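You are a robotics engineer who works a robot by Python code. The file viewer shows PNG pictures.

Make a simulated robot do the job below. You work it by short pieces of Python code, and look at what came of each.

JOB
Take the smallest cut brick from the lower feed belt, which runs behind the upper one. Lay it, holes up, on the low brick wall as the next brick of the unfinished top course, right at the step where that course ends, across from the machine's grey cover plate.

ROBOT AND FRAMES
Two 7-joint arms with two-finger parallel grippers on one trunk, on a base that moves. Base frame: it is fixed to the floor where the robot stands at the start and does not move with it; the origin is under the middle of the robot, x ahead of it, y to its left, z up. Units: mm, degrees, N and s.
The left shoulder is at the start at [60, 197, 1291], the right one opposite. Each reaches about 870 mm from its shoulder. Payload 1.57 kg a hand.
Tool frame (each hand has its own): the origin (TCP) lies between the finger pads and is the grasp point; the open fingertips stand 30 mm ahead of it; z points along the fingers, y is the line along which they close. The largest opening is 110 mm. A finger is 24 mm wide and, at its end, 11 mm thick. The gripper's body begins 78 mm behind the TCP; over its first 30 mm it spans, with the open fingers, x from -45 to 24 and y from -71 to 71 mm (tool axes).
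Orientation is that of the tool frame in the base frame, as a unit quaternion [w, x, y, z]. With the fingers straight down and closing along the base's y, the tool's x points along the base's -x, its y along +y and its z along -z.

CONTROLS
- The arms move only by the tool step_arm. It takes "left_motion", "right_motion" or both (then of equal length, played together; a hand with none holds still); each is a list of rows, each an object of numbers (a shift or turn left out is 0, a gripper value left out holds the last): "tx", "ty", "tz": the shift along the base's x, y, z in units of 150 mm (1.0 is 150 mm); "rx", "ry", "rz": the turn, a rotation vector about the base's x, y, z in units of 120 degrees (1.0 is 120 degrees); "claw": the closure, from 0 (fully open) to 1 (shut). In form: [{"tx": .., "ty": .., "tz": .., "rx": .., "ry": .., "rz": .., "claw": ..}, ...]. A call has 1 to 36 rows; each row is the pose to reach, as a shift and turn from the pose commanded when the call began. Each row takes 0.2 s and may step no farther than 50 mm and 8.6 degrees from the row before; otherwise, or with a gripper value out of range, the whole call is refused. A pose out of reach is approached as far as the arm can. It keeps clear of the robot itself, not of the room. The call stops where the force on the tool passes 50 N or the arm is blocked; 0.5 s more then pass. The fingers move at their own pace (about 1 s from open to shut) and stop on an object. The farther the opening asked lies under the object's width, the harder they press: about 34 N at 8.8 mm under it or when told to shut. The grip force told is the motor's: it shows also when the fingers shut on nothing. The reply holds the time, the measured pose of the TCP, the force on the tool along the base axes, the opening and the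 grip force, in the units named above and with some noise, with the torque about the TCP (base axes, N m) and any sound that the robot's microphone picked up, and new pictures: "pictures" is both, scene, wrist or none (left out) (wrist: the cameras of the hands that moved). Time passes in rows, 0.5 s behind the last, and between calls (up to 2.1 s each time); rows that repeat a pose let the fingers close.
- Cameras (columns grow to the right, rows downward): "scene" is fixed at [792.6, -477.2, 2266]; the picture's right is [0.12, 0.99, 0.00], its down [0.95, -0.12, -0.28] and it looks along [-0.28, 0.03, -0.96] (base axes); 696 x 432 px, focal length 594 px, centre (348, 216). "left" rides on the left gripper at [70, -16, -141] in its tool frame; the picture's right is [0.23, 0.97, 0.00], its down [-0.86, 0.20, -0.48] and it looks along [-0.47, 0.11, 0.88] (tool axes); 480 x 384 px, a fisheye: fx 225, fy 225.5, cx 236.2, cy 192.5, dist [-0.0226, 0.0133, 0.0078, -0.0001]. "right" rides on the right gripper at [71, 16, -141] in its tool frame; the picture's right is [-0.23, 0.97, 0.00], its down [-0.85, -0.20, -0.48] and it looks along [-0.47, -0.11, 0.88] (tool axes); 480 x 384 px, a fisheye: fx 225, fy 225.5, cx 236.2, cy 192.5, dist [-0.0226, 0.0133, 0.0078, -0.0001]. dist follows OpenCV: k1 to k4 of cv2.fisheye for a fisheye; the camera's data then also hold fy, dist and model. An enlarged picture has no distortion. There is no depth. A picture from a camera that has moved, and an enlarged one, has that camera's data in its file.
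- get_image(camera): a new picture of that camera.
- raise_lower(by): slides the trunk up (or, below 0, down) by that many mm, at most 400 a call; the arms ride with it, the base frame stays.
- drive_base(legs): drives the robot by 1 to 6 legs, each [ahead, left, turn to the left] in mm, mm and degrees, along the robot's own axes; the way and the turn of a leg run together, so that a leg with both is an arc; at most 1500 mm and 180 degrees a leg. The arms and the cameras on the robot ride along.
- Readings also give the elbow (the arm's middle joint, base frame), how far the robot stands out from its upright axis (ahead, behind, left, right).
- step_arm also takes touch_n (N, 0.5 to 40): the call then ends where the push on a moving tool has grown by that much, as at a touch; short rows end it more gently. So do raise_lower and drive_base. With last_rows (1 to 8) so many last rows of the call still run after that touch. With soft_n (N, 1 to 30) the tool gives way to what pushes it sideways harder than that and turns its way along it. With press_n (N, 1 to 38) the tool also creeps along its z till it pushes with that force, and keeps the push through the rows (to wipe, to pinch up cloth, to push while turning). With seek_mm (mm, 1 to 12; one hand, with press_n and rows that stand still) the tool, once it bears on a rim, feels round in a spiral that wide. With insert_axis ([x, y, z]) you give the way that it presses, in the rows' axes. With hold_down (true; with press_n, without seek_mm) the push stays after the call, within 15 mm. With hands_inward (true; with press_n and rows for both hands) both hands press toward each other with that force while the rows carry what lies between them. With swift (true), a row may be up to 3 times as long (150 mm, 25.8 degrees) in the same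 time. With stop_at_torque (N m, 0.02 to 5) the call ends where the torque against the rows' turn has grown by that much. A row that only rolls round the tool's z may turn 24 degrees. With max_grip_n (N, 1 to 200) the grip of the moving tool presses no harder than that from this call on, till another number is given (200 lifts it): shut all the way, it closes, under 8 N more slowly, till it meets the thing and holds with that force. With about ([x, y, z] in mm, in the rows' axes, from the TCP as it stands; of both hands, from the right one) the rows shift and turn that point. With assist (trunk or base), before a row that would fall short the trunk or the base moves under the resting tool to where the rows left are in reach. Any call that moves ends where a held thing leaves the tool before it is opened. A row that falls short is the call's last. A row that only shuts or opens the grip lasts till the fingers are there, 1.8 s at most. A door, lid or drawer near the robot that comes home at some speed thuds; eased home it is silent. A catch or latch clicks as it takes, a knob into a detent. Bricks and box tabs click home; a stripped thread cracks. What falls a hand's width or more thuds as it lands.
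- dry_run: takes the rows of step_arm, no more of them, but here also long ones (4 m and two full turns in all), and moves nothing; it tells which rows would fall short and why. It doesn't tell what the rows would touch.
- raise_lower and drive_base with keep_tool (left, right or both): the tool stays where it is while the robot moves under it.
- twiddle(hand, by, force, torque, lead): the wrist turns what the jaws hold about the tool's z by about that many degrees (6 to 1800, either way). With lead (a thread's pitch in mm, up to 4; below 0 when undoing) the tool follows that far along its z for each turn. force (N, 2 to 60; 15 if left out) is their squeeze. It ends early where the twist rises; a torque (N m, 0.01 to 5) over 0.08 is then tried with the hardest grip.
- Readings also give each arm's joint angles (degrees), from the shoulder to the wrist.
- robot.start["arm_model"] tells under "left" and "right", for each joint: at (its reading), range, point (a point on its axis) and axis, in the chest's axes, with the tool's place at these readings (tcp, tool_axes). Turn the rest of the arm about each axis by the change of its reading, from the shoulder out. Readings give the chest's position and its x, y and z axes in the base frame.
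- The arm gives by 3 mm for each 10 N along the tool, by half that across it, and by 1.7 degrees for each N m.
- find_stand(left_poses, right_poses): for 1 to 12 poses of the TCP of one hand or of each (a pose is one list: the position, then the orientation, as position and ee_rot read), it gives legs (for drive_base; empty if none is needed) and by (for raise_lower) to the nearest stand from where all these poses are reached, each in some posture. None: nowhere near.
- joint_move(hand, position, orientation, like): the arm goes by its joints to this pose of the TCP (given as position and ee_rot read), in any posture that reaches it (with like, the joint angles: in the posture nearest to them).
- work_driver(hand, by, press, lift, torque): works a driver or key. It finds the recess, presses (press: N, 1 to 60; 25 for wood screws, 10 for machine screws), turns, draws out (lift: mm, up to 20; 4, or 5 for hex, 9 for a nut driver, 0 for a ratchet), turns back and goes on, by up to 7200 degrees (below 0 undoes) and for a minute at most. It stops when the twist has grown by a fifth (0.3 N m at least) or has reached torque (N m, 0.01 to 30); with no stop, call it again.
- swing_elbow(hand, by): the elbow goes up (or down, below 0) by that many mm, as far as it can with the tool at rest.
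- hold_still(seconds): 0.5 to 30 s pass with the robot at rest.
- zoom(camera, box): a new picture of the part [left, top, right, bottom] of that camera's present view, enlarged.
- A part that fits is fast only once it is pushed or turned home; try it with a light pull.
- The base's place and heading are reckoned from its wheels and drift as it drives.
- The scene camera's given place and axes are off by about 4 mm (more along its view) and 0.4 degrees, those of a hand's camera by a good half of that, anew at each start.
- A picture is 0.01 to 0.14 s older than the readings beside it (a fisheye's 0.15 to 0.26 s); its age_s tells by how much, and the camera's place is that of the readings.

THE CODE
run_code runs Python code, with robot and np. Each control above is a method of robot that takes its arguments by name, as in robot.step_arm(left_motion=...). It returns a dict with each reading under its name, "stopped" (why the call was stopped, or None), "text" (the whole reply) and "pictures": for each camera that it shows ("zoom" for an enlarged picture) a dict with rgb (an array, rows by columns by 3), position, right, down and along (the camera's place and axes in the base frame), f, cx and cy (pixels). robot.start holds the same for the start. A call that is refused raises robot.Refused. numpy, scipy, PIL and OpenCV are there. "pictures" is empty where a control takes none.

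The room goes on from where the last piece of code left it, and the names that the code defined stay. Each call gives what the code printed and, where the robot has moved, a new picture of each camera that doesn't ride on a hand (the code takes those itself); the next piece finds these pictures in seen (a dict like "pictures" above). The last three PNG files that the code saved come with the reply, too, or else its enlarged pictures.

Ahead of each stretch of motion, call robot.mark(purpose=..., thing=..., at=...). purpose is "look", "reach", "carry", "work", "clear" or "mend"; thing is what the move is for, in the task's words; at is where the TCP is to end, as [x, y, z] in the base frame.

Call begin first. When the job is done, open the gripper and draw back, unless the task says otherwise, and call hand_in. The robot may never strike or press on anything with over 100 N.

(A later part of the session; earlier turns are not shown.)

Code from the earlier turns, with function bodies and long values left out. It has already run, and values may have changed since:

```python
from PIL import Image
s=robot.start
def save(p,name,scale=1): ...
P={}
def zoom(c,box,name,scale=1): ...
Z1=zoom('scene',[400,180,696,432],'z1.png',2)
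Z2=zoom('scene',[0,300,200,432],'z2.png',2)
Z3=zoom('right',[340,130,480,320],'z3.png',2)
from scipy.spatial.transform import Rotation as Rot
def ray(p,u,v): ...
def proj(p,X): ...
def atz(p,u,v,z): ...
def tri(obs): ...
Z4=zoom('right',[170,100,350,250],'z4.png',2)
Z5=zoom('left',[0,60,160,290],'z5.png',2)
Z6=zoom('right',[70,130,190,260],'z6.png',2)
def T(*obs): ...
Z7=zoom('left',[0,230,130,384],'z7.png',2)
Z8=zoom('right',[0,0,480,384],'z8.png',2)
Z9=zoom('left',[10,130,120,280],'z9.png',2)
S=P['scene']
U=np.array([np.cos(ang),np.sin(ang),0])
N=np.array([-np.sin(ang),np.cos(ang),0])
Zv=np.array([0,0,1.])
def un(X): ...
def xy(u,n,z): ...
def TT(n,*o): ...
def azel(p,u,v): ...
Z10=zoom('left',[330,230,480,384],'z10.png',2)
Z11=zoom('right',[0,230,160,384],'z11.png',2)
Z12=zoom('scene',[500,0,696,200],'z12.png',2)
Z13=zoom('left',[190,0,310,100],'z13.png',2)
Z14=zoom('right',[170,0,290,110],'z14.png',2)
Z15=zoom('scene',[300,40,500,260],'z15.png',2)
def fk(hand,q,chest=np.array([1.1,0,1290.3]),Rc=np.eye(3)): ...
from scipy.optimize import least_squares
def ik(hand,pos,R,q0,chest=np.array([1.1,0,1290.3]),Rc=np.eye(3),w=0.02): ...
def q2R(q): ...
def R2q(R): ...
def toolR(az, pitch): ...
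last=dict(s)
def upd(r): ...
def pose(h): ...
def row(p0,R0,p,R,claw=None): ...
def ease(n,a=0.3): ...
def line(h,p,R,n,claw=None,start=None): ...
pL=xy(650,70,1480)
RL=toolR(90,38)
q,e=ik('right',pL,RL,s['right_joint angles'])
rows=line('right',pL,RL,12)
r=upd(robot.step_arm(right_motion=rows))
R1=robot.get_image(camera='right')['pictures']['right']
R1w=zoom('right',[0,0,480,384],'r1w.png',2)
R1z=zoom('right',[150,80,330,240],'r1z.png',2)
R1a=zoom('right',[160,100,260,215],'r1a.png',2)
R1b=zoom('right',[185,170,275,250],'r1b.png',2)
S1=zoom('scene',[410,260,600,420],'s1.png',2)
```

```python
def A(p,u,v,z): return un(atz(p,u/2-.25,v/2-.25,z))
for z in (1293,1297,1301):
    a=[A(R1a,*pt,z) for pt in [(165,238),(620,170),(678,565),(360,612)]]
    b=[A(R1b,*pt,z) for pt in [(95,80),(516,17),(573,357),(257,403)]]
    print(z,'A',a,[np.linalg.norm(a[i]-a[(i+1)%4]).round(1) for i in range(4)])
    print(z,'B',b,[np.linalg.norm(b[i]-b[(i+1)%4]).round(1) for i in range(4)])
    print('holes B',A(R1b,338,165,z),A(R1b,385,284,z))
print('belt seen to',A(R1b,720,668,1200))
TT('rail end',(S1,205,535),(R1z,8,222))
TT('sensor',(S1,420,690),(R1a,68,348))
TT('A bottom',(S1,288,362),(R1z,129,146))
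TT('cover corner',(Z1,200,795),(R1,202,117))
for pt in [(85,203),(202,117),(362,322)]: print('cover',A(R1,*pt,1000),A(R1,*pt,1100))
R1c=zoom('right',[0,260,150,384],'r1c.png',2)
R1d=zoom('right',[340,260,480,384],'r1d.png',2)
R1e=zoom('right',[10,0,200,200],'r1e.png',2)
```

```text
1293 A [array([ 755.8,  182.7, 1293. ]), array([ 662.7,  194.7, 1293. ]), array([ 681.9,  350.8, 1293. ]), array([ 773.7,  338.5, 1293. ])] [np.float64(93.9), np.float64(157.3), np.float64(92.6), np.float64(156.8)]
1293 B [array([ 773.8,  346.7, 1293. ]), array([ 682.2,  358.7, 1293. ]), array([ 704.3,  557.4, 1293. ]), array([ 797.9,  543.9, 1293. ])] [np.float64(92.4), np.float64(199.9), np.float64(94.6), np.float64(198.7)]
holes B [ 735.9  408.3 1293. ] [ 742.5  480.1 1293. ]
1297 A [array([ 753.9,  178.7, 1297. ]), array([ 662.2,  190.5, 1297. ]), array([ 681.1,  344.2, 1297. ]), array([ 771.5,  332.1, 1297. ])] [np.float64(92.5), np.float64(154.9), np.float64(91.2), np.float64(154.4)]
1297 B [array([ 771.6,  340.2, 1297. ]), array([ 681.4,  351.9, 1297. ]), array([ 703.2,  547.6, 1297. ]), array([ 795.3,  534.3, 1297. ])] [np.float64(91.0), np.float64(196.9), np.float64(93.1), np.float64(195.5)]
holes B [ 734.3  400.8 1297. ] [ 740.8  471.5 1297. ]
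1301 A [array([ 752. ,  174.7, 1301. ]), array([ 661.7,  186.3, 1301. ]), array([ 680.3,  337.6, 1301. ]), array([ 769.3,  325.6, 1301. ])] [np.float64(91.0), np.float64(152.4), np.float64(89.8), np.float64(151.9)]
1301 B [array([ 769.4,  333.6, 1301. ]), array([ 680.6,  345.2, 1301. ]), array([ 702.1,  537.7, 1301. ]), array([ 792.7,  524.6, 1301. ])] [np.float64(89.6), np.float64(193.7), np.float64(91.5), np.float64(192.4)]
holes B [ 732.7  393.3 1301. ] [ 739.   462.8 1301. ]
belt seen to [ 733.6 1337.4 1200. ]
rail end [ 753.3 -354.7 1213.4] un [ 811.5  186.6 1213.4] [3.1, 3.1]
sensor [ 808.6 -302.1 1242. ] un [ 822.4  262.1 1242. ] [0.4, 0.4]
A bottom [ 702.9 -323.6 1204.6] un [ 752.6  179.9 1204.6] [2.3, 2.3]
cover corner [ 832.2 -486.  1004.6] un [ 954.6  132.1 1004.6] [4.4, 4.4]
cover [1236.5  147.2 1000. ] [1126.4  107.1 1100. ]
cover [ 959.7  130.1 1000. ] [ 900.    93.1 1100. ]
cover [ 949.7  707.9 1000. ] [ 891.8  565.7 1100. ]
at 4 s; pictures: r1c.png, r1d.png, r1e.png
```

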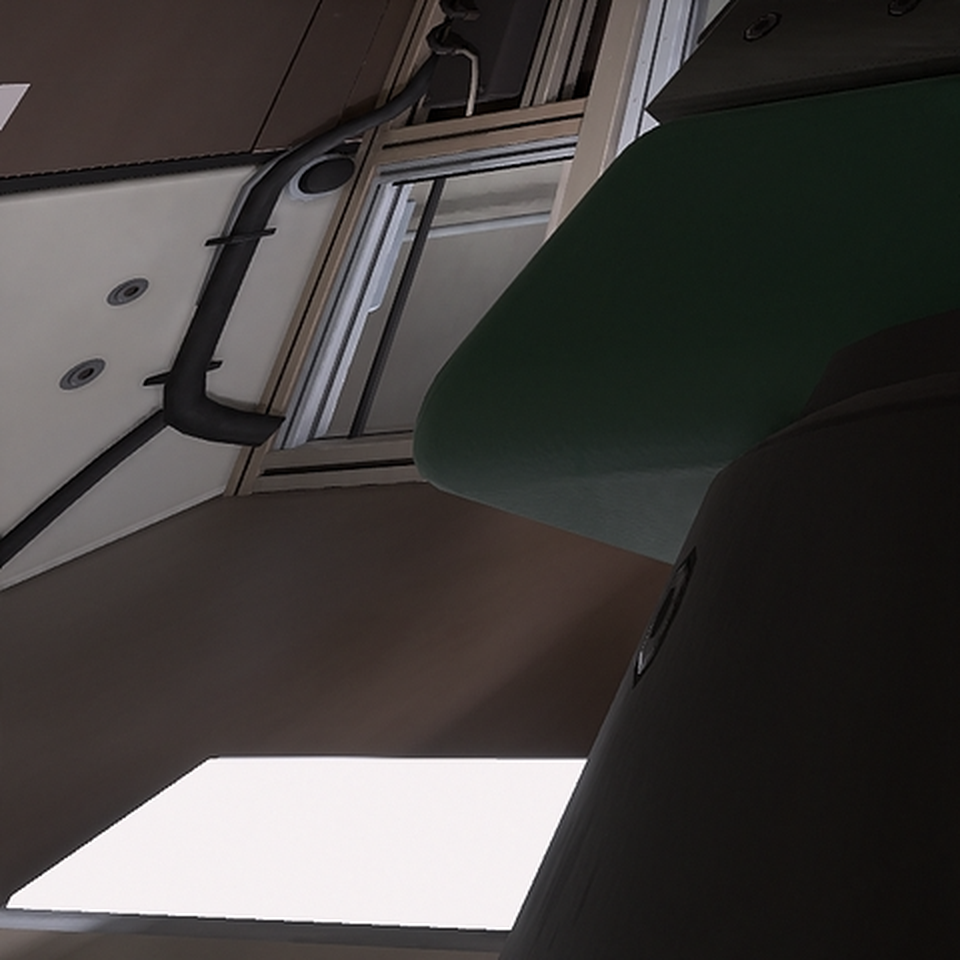

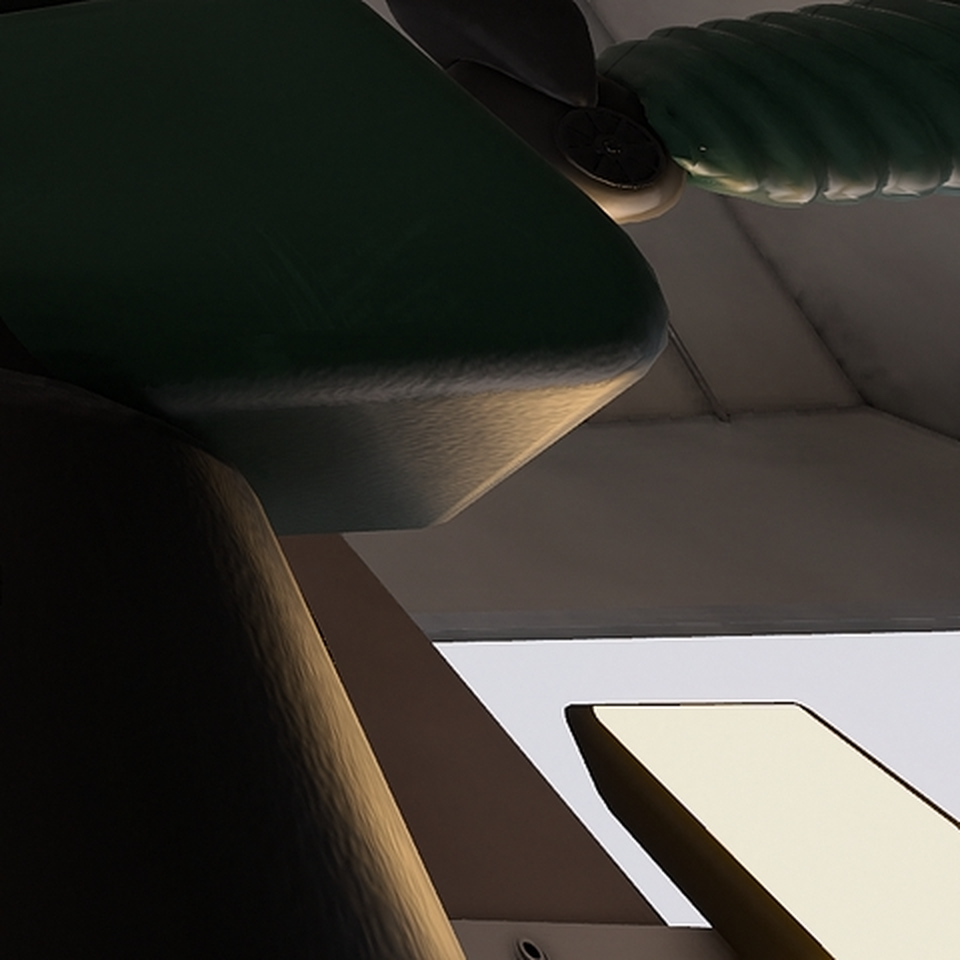

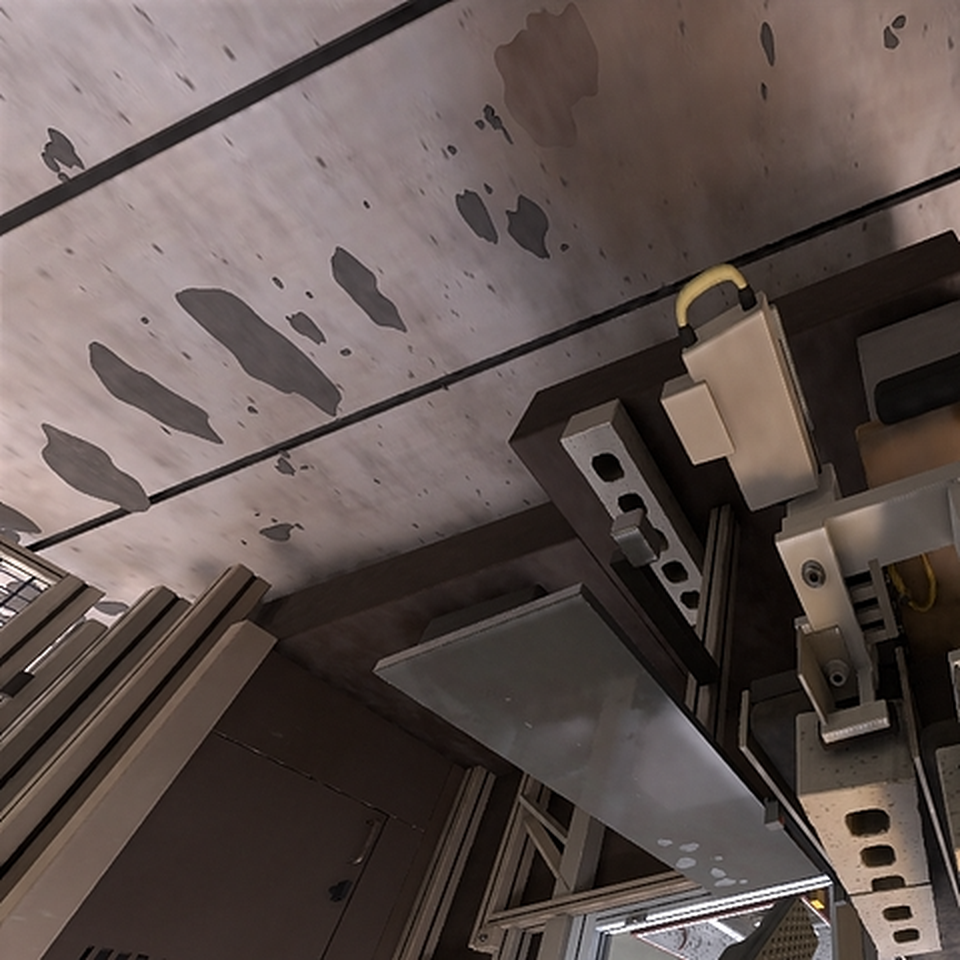

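```python
from PIL import ImageDraw
def overlay(p,lines,name,scale=2,crop=None):
    im=Image.fromarray(np.asarray(p['rgb']).astype(np.uint8)); im=im.resize((im.width*scale,im.height*scale),Image.LANCZOS); d=ImageDraw.Draw(im)
    for pts,col in lines:
        q=[tuple((proj(p,X)+.5)*scale-.5) for X in pts]
        if len(q)>1:d.line(q,fill=col,width=1)
        for x,y in q: d.ellipse([x-2,y-2,x+2,y+2],outline=col)
    if crop: im=im.crop([c*scale for c in crop])
    im.save(name)
overlay(Z3,[([xy(u,n,1205) for n in range(600,2001,200)],c) for u,c in((660,'red'),(811,'yellow'))],'o1.png',4,(240,100,480,320))
# roof edge: intersect plane from scene cam with rays from the hand camera
o,d1=ray(S,696,110);_,d2=ray(S,537,432); nn=np.cross(d1,d2)
for p,pt in[(R1c,(10,908)),(R1c,(500,930)),(R1c,(10,925)),(R1c,(480,948)),(R1d,(455,920)),(R1d,(670,926))]:
    o2,d=ray(p,pt[0]/2,pt[1]/2); t=((o-o2)@nn)/(d@nn); print(pt,un(o2+t*d))
for pt in [(567,708),(800,704),(600,708),(830,958),(720,950)]: print('lamp',azel(R1d,*pt),A(R1d,*pt,1950))
R1f=zoom('right',[130,0,300,130],'r1f.png',2)
R1g=zoom('right',[230,0,400,130],'r1g.png',2)
```

```text
(10, 908) [1255.4  239.  1827.5]
(500, 930) [ 990.3  240.  1829.1]
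(10, 925) [1249.2  238.  1831. ]
(480, 948) [ 996.9  239.  1832.5]
(455, 920) [ 524.8  244.6 1822.6]
(670, 926) [ 466.   244.9 1822.9]
lamp (np.float64(117.3), np.float64(32.9)) [ 347.9  476.8 1950. ]
lamp (np.float64(125.9), np.float64(30.5)) [ 232.7  477.4 1950. ]
lamp (np.float64(118.7), np.float64(32.6)) [ 331.3  476.6 1950. ]
lamp (np.float64(122.5), np.float64(36.4)) [ 339.4  384.9 1950. ]
lamp (np.float64(118.9), np.float64(37.4)) [ 377.7  386.1 1950. ]
at 4 s; pictures: o1.png, r1f.png, r1g.png
```

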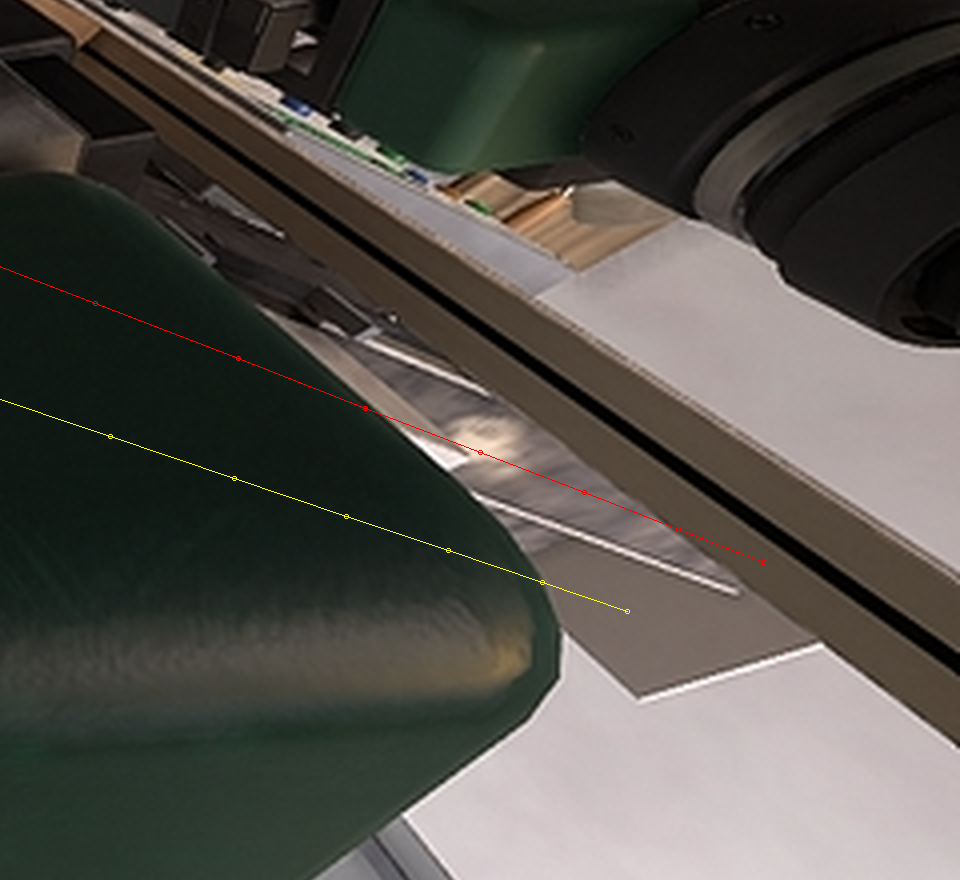

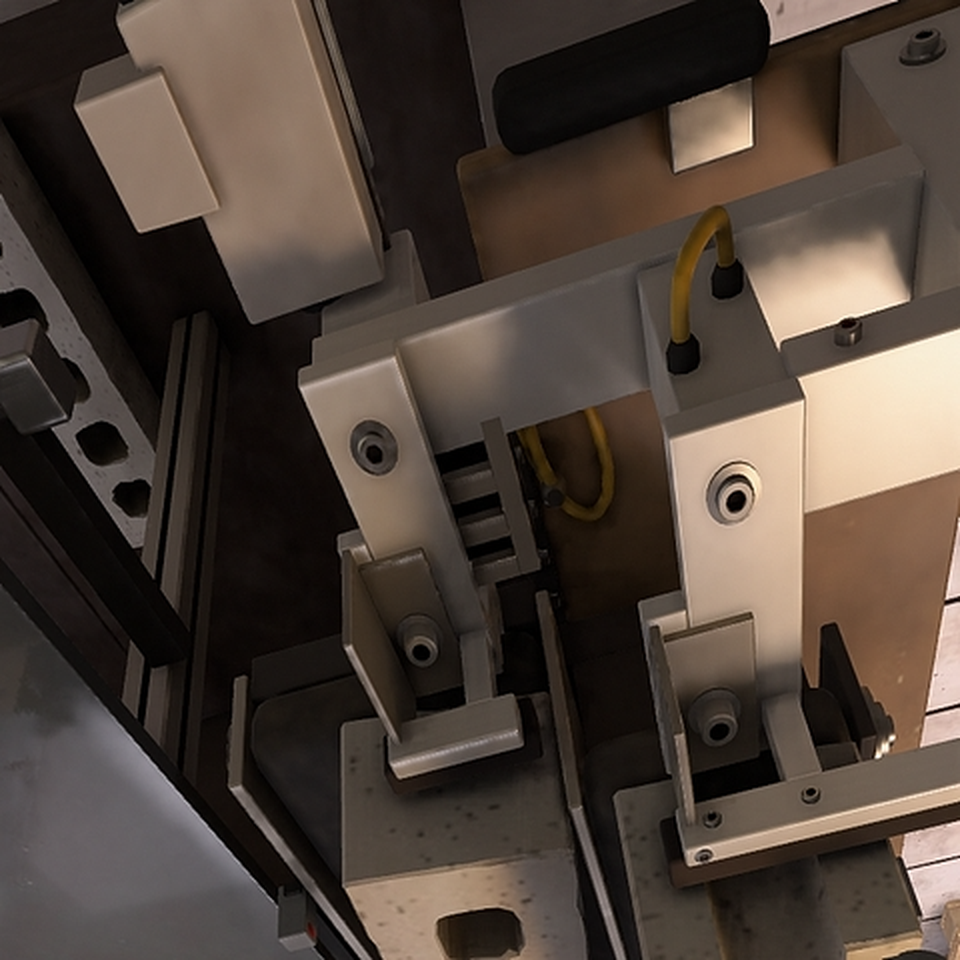

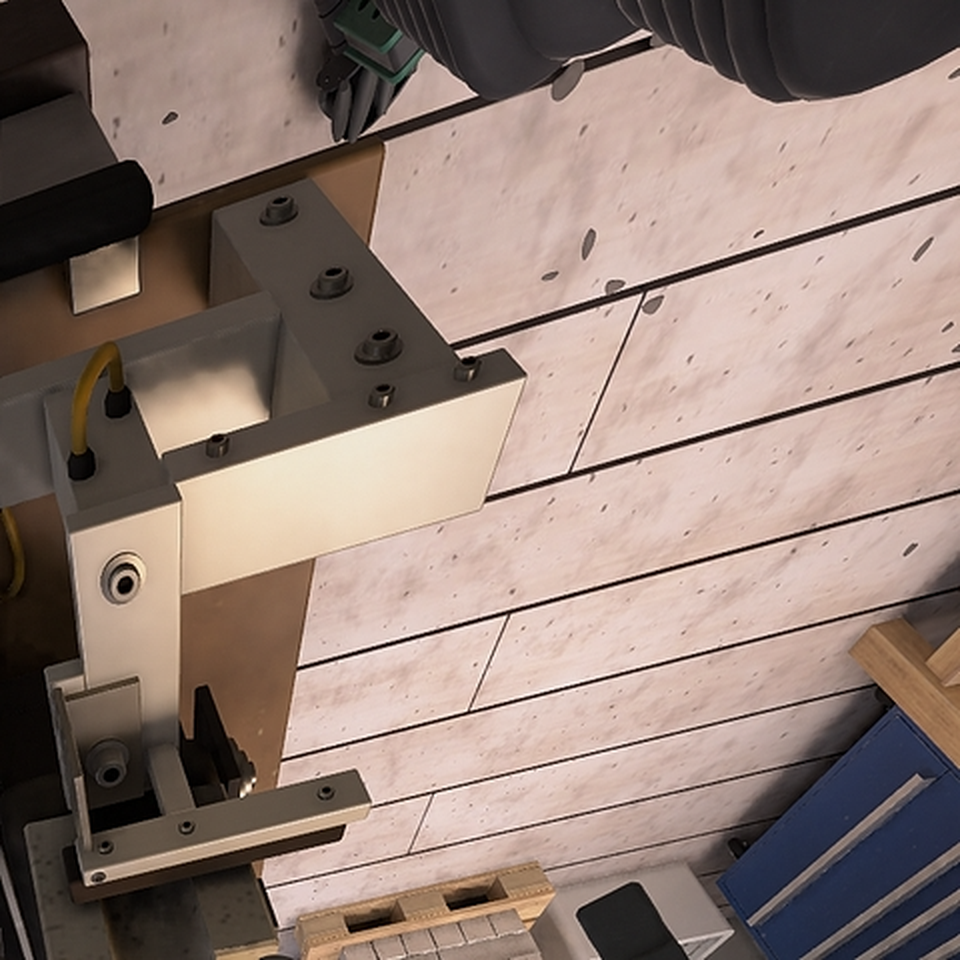

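```python
S2=zoom('scene',[290,90,500,270],'s2.png',2)
S3=zoom('scene',[150,250,440,432],'s3.png',2)
L1=zoom('left',[100,50,260,170],'l1.png',2)
for pit in (0,20,35):
    print(pit,robot.find_stand(right_poses=[[*xy(1210,-470,580).tolist(),*R2q(toolR(0,pit))]])['text'])
```

```text
0 legs: [[750.0, -750.0, 0.0], [0.0, 0.0, -30.0]]
by: 0.0
20 legs: [[675.0, -675.0, 0.0], [0.0, 0.0, -30.0]]
by: -300.0
35 legs: [[675.0, -675.0, 0.0], [0.0, 0.0, -30.0]]
by: -300.0
at 4 s; pictures: scene, s2.png, s3.png, l1.png
```

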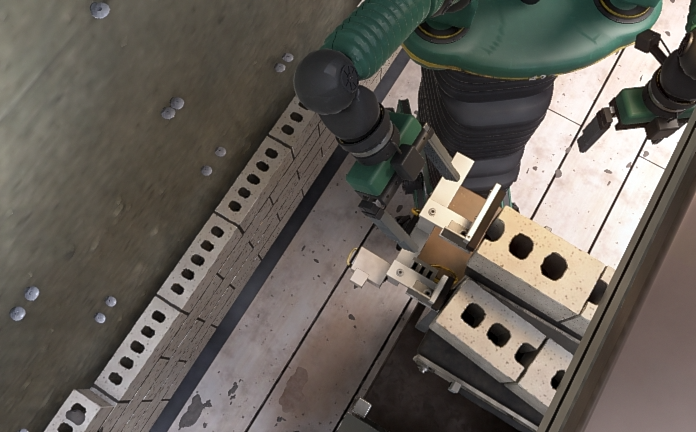

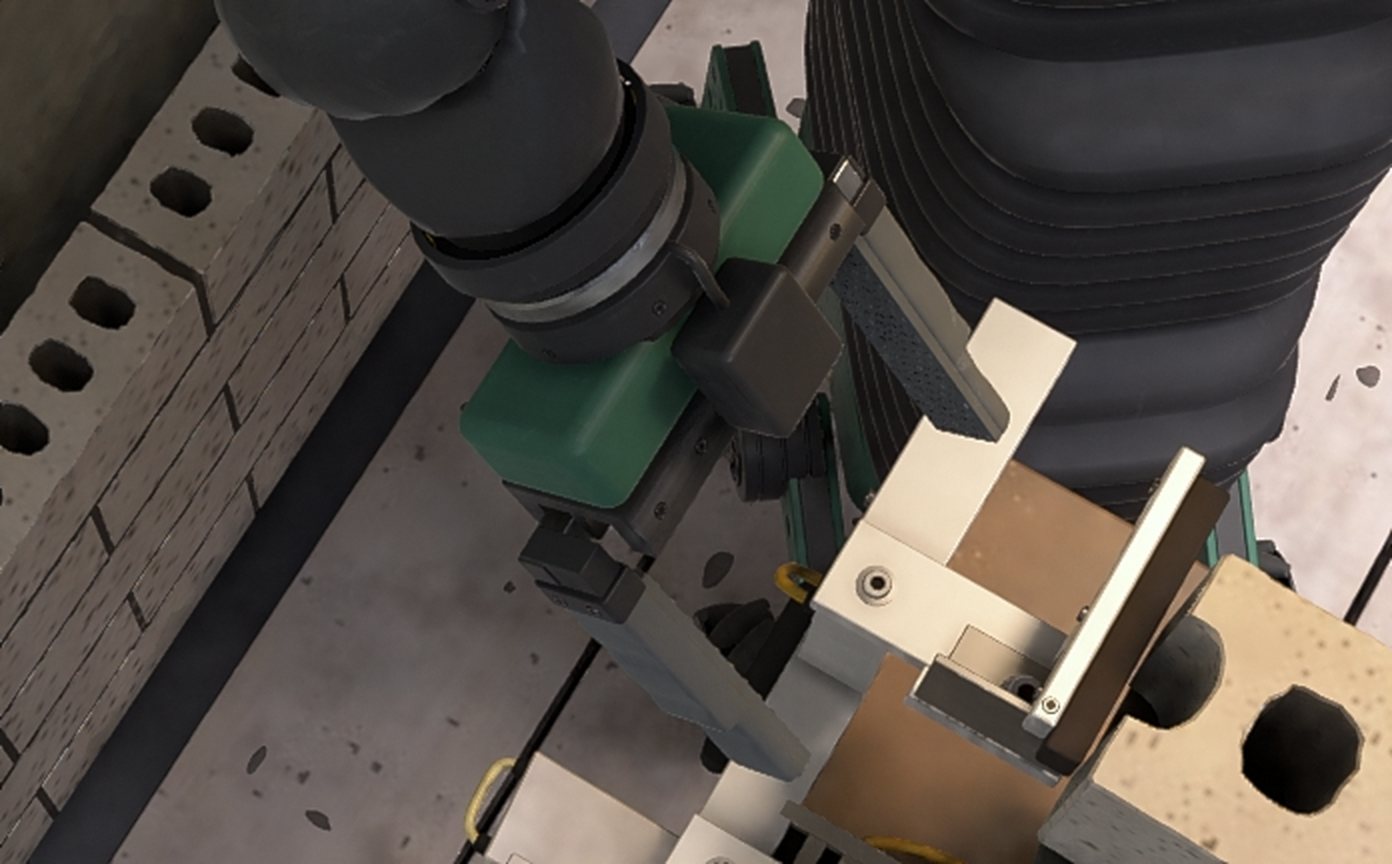

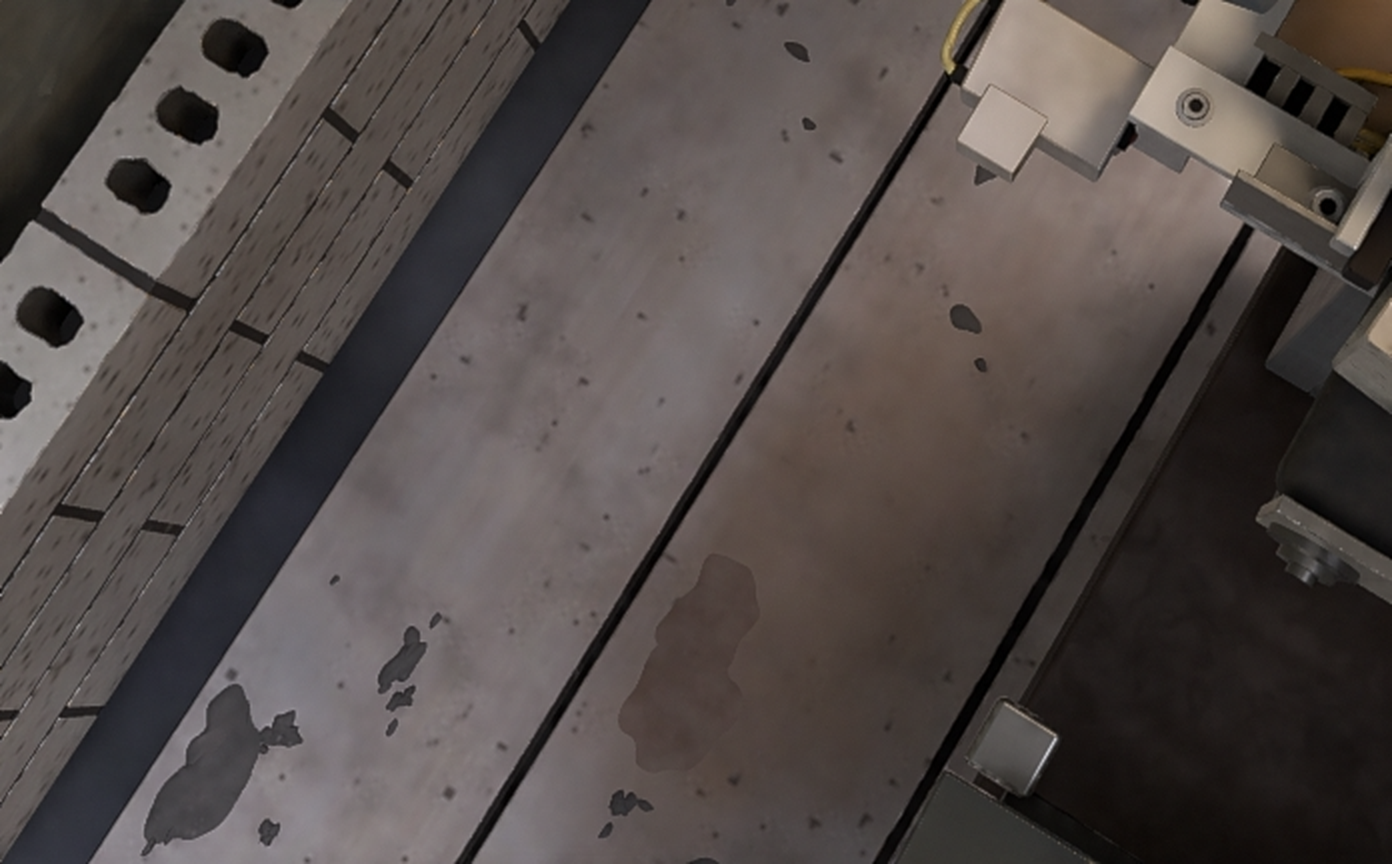

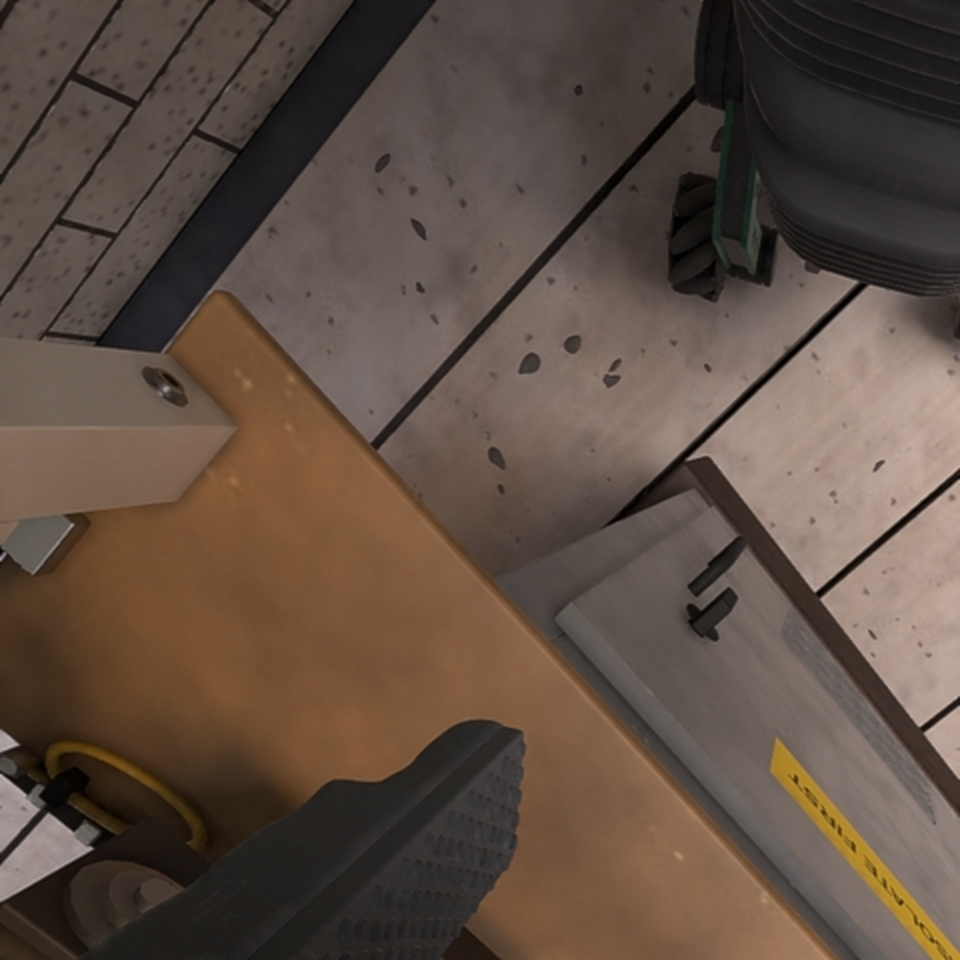

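```python
camof={}
def reg(c,*ps):
    for p in ps: p['cam']=c
reg('scene',S,Z1,Z2,Z12,Z15,S1,S2,S3); reg('right',P['right'],Z3,Z4,Z6,Z8,Z11,Z14,R1,R1w,R1z,R1a,R1b,R1c,R1d,R1e,R1f,R1g); reg('left',P['left'],Z5,Z7,Z9,Z10,Z13,L1)
OBS={
'f1':[(Z13,62,194),(Z14,371,487),(Z15,496,532)],
'f2':[(Z13,116,290),(Z14,431,531),(Z15,555,574)],
'f3':[(Z13,46,731),(Z14,485,872),(L1,572,343),(Z4,298,102)],
'f4':[(Z13,822,516),(Z15,1226,504),(S2,1367,376)],
'f5':[(L1,382,163),(S2,256,759),(Z14,273,806),(Z4,109,43)],
'f6':[(L1,419,229),(S2,318,820),(S3,796,51),(Z14,321,846),(Z4,151,79)],
'f7':[(L1,497,458),(S3,965,318),(Z4,268,227),(R1e,768,42)],
'f8':[(S3,981,365),(R1e,764,90),(L1,501,489)],
'f9':[(S3,605,830),(R1e,451,150),(Z4,141,487)],
'f10':[(S3,436,620),(Z4,37,398)],
'bolt up':[(Z1,488,107),(Z9,263,195),(Z4,410,682),(R1f,735,501),(S2,875,582)],
'bolt low':[(S1,130,66),(Z4,314,746),(R1f,374,453)],
'bolt low2':[(S1,282,179),(R1f,421,653),(R1z,224,59)],
'stop bolt':[(S2,1050,705),(Z9,293,529),(R1f,704,856),(R1a,879,175)],
'post c':[(S2,996,298),(Z4,522,389),(R1g,526,374)],
'post c2':[(S2,1076,344),(Z4,600,427),(R1g,481,511)],
'cube c':[(S3,1018,169),(R1f,142,233),(Z4,200,735)],
'A1':[(S1,328,331),(R1a,165,238)],
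'A2':[(S1,752,654),(R1a,360,612)],
'A3':[(S1,914,412),(R1a,678,565)],
'A4':[(S1,868,485),(R1a,583,579)],
'A5':[(S1,801,584),(R1a,452,601)],
'orange':[(L1,218,291),(Z4,490,243),(R1g,384,143)],
'top back':[(Z2,485,586),(Z6,363,511)],
'top front':[(Z2,661,703),(Z6,460,544),(Z9,270,52)],
'h1':[(Z2,756,515),(Z6,477,428)],'h3':[(Z2,900,309),(Z6,495,342)],'h5':[(Z2,1039,108),(Z6,516,250)],
'c front':[(Z2,778,657),(Z6,516,479)],'washer1':[(Z2,651,116),(Z6,316,334)],
}
CI={'scene':0,'right':1,'left':2}
def corr(p,x=None):
    x=CAL if x is None else x
    k=CI[p['cam']]*6; M=np.c_[p['right'],p['down'],p['along']]
    M2=M@Rot.from_rotvec(np.radians(x[k+3:k+6])).as_matrix()
    q=dict(p); q['position']=p['position']+M@x[k:k+3]; q['right'],q['down'],q['along']=M2.T
    return q
def tri2(obs):
    A_=np.zeros((3,3));b=np.zeros(3)
    for p,u,v in obs:
        o,d=ray(p,u/2-.25,v/2-.25); M=np.eye(3)-np.outer(d,d); A_+=M;b+=M@o
    return np.linalg.solve(A_,b)
def BA(floor=None):
    names=list(OBS); X0=np.concatenate([tri2(OBS[n]) for n in names])
    sig=np.array([3,3,5,.3,.3,.3]+[1.6,1.6,2.5,.18,.18,.18]*2)
    def f(x):
        r=list(x[:18]/sig); cache={}
        for i,n in enumerate(names):
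            X=x[19+3*i:22+3*i]
            for p,u,v in OBS[n]:
                if id(p) not in cache: cache[id(p)]=corr(p,x)
                o,d=ray(cache[id(p)],u/2-.25,v/2-.25); e=(X-o)/np.linalg.norm(X-o)-d
                r+=list(e/(0.0007 if p['cam']=='scene' else 0.002))
            if n[0]=='f' and n[1].isdigit(): r.append((X[2]-x[18])/1.5)
        if floor is not None:r.append((x[18]-floor)/1)
        return np.array(r)
    r=least_squares(f,np.r_[np.zeros(19),X0]); print('cost',r.cost,len(r.fun),r.x[:19])
    return r.x[:18],{n:r.x[19+3*i:22+3*i] for i,n in enumerate(names)}
CAL,PT=BA(); print({n:un(v).tolist() for n,v in PT.items()})
CAL0,PT0=BA(1); print({n:un(v).tolist() for n,v in PT0.items()})
```

```text
cost 120.52547064263742 286 [-3.781 -6.032 -1.898 -0.061 -0.033  0.159 -0.23  -0.128  3.16  -0.283
 -0.126  0.419 -0.417  0.842  2.322 -0.217 -0.117  0.083 46.844]
{'f1': [212.0, -314.0, 46.8], 'f2': [219.8, -239.7, 46.9], 'f3': [512.0, -44.6, 46.8], 'f4': [-196.8, 304.8, 46.9], 'f5': [555.5, -311.1, 46.5], 'f6': [572.7, -243.1, 46.4], 'f7': [684.1, -17.8, 46.5], 'f8': [708.3, 11.4, 46.4], 'f9': [1157.7, -50.7, 48.8], 'f10': [1088.2, -246.2, 46.4], 'bolt up': [591.0, 79.4, 1300.4], 'bolt low': [693.5, 82.4, 1219.4], 'bolt low2': [702.7, 143.7, 1229.0], 'stop bolt': [616.2, 150.7, 1352.9], 'post c': [467.6, 63.9, 1286.7], 'post c2': [468.2, 97.6, 1287.5], 'cube c': [742.4, 33.8, 1176.5], 'A1': [751.0, 174.8, 1303.6], 'A2': [769.1, 324.8, 1303.7], 'A3': [682.0, 334.9, 1305.0], 'A4': [708.1, 332.6, 1304.1], 'A5': [744.0, 328.1, 1304.6], 'orange': [447.9, 65.7, 1108.0], 'top back': [1295.5, -525.5, 607.9], 'top front': [1293.0, -433.3, 614.4], 'h1': [1233.3, -480.1, 509.4], 'h3': [1129.7, -479.0, 510.1], 'h5': [1026.1, -478.1, 510.9], 'c front': [1275.3, -434.7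, 511.8], 'washer1': [1104.9, -573.9, 634.2]}
cost 127.39946133971975 287 [ -3.53   -7.229 -10.469  -0.192  -0.171   0.138  -1.066  -1.077   2.46
  -0.119  -0.139   0.375   0.542   0.066   2.975  -0.183   0.069   0.198
   1.294]
{'f1': [203.5, -325.7, 1.3], 'f2': [211.5, -249.6, 1.3], 'f3': [511.5, -49.0, 1.3], 'f4': [-215.0, 307.8, 1.3], 'f5': [555.7, -322.5, 1.1], 'f6': [573.2, -252.7, 1.0], 'f7': [687.1, -21.7, 1.1], 'f8': [711.8, 8.2, 1.0], 'f9': [1172.5, -55.1, 3.3], 'f10': [1101.1, -255.4, 0.9], 'bolt up': [591.2, 78.9, 1296.7], 'bolt low': [694.9, 82.1, 1214.2], 'bolt low2': [704.2, 144.1, 1223.9], 'stop bolt': [616.6, 151.0, 1349.8], 'post c': [466.7, 63.2, 1283.2], 'post c2': [467.3, 97.1, 1283.9], 'cube c': [744.5, 32.9, 1170.4], 'A1': [752.8, 175.7, 1299.5], 'A2': [771.0, 327.7, 1299.0], 'A3': [682.8, 337.7, 1300.4], 'A4': [709.3, 335.5, 1299.5], 'A5': [745.6, 330.9, 1300.0], 'orange': [446.6, 64.9, 1102.0], 'top back': [1309.4, -537.1, 587.5], 'top front': [1307.1, -443.5, 592.8], 'h1': [1246.4, -491.2, 486.3], 'h3': [1140.8, -490.0, 487.3], 'h5': [1035.3, -489.0, 488.4], 'c front': [1289.2, -445.0, 488.7], 'washer1': [1115.0, -586.0, 615.2]}
at 4 s; pictures: none, as the robot has not moved
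```

```python
for n in OBS:
    out=[]
    for p,u,v in OBS[n]:
        out.append(((proj(corr(p),PT[n])+.25)*2-[u,v]).round(1).tolist())
    print(n,out)
pR,RR=pose('right')
def tool(x,y,z,pr=None):
    p_,R_=pr or pose('right'); return p_+R_@np.array([x,y,z])
ls=[]
for y in (-71,-55,55,71):
    ls.append(([tool(-12,y,z) for z in (30,0,-78)],'red'))
for y in (-65,65):
    ls.append(([tool(x,y,z) for x,z in ((-24,-95),(-24,-130),(24,-130),(24,-95),(-24,-95))],'yellow'))
overlay(corr(S2),ls,'o1.png')
overlay(corr(R1w),ls,'o2.png')
R1h=zoom('right',[365,115,480,300],'r1h.png',2); reg('right',R1h)
pl=pose('left'); ls=[]
for y in (-71,-55,55,71):
    ls.append(([tool(-12,y,z,pl) for z in (30,0,-78)],'red'))
for y in (-65,65):
    ls.append(([tool(x,y,z,pl) for x,z in ((-24,-95),(-24,-130),(24,-130),(24,-95),(-24,-95))],'yellow'))
overlay(corr(Z12),ls,'o3.png')
```

```text
f1 [[-0.5, -1.3], [-2.1, -1.4], [0.8, 0.6]]
f2 [[-0.9, -0.0], [-2.0, -2.3], [0.8, 0.6]]
f3 [[-0.9, -0.5], [-0.2, -0.5], [0.2, 0.5], [0.7, 0.2]]
f4 [[4.2, 2.9], [-1.0, 0.1], [-0.5, -0.0]]
f5 [[-1.0, -0.7], [2.1, -0.7], [-1.8, 1.6], [-1.8, 1.9]]
f6 [[-2.0, 0.3], [0.7, -0.7], [1.6, -0.2], [-2.1, 1.3], [-1.0, 1.5]]
f7 [[-1.2, 0.4], [1.4, -2.3], [0.8, -0.2], [-4.4, 2.4]]
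f8 [[1.5, -3.0], [-4.6, 3.1], [-0.9, 1.2]]
f9 [[-4.3, 11.4], [16.5, -18.2], [-0.5, 0.2]]
f10 [[-0.4, -2.3], [2.6, 5.7]]
bolt up [[0.6, 0.4], [-1.2, 0.2], [-0.7, 0.6], [0.3, -1.6], [0.9, 0.2]]
bolt low [[0.7, -1.0], [1.8, -0.2], [-2.3, -0.7]]
bolt low2 [[0.4, -0.0], [-0.2, -0.4], [-0.4, 0.3]]
stop bolt [[-0.8, 0.1], [1.5, -1.1], [-0.4, 0.6], [0.9, 0.8]]
post c [[-1.2, 1.9], [-0.5, -1.3], [1.4, 1.8]]
post c2 [[-1.1, -0.0], [1.3, -0.3], [-0.4, 0.5]]
cube c [[-1.1, -1.1], [-1.9, 2.2], [2.6, -1.8]]
A1 [[-0.2, 0.2], [0.3, 0.2]]
A2 [[-0.4, 0.4], [0.9, 0.3]]
A3 [[1.3, -1.0], [-3.1, -0.5]]
A4 [[0.8, -0.5], [-1.9, -0.3]]
A5 [[0.1, 0.1], [-0.3, -0.0]]
orange [[0.2, 1.6], [-2.0, -1.8], [0.1, 3.0]]
top back [[-0.5, -0.3], [2.2, 0.6]]
top front [[-0.7, -0.5], [2.4, 3.4], [1.5, -2.4]]
h1 [[-0.2, -0.1], [1.1, 0.4]]
h3 [[-0.2, -0.1], [1.1, 0.4]]
h5 [[0.4, 0.4], [-0.8, -0.2]]
c front [[0.2, 0.2], [-0.1, 0.1]]
washer1 [[0.4, 0.4], [-0.8, -0.1]]
at 4 s; pictures: o2.png, r1h.png, o3.png
```

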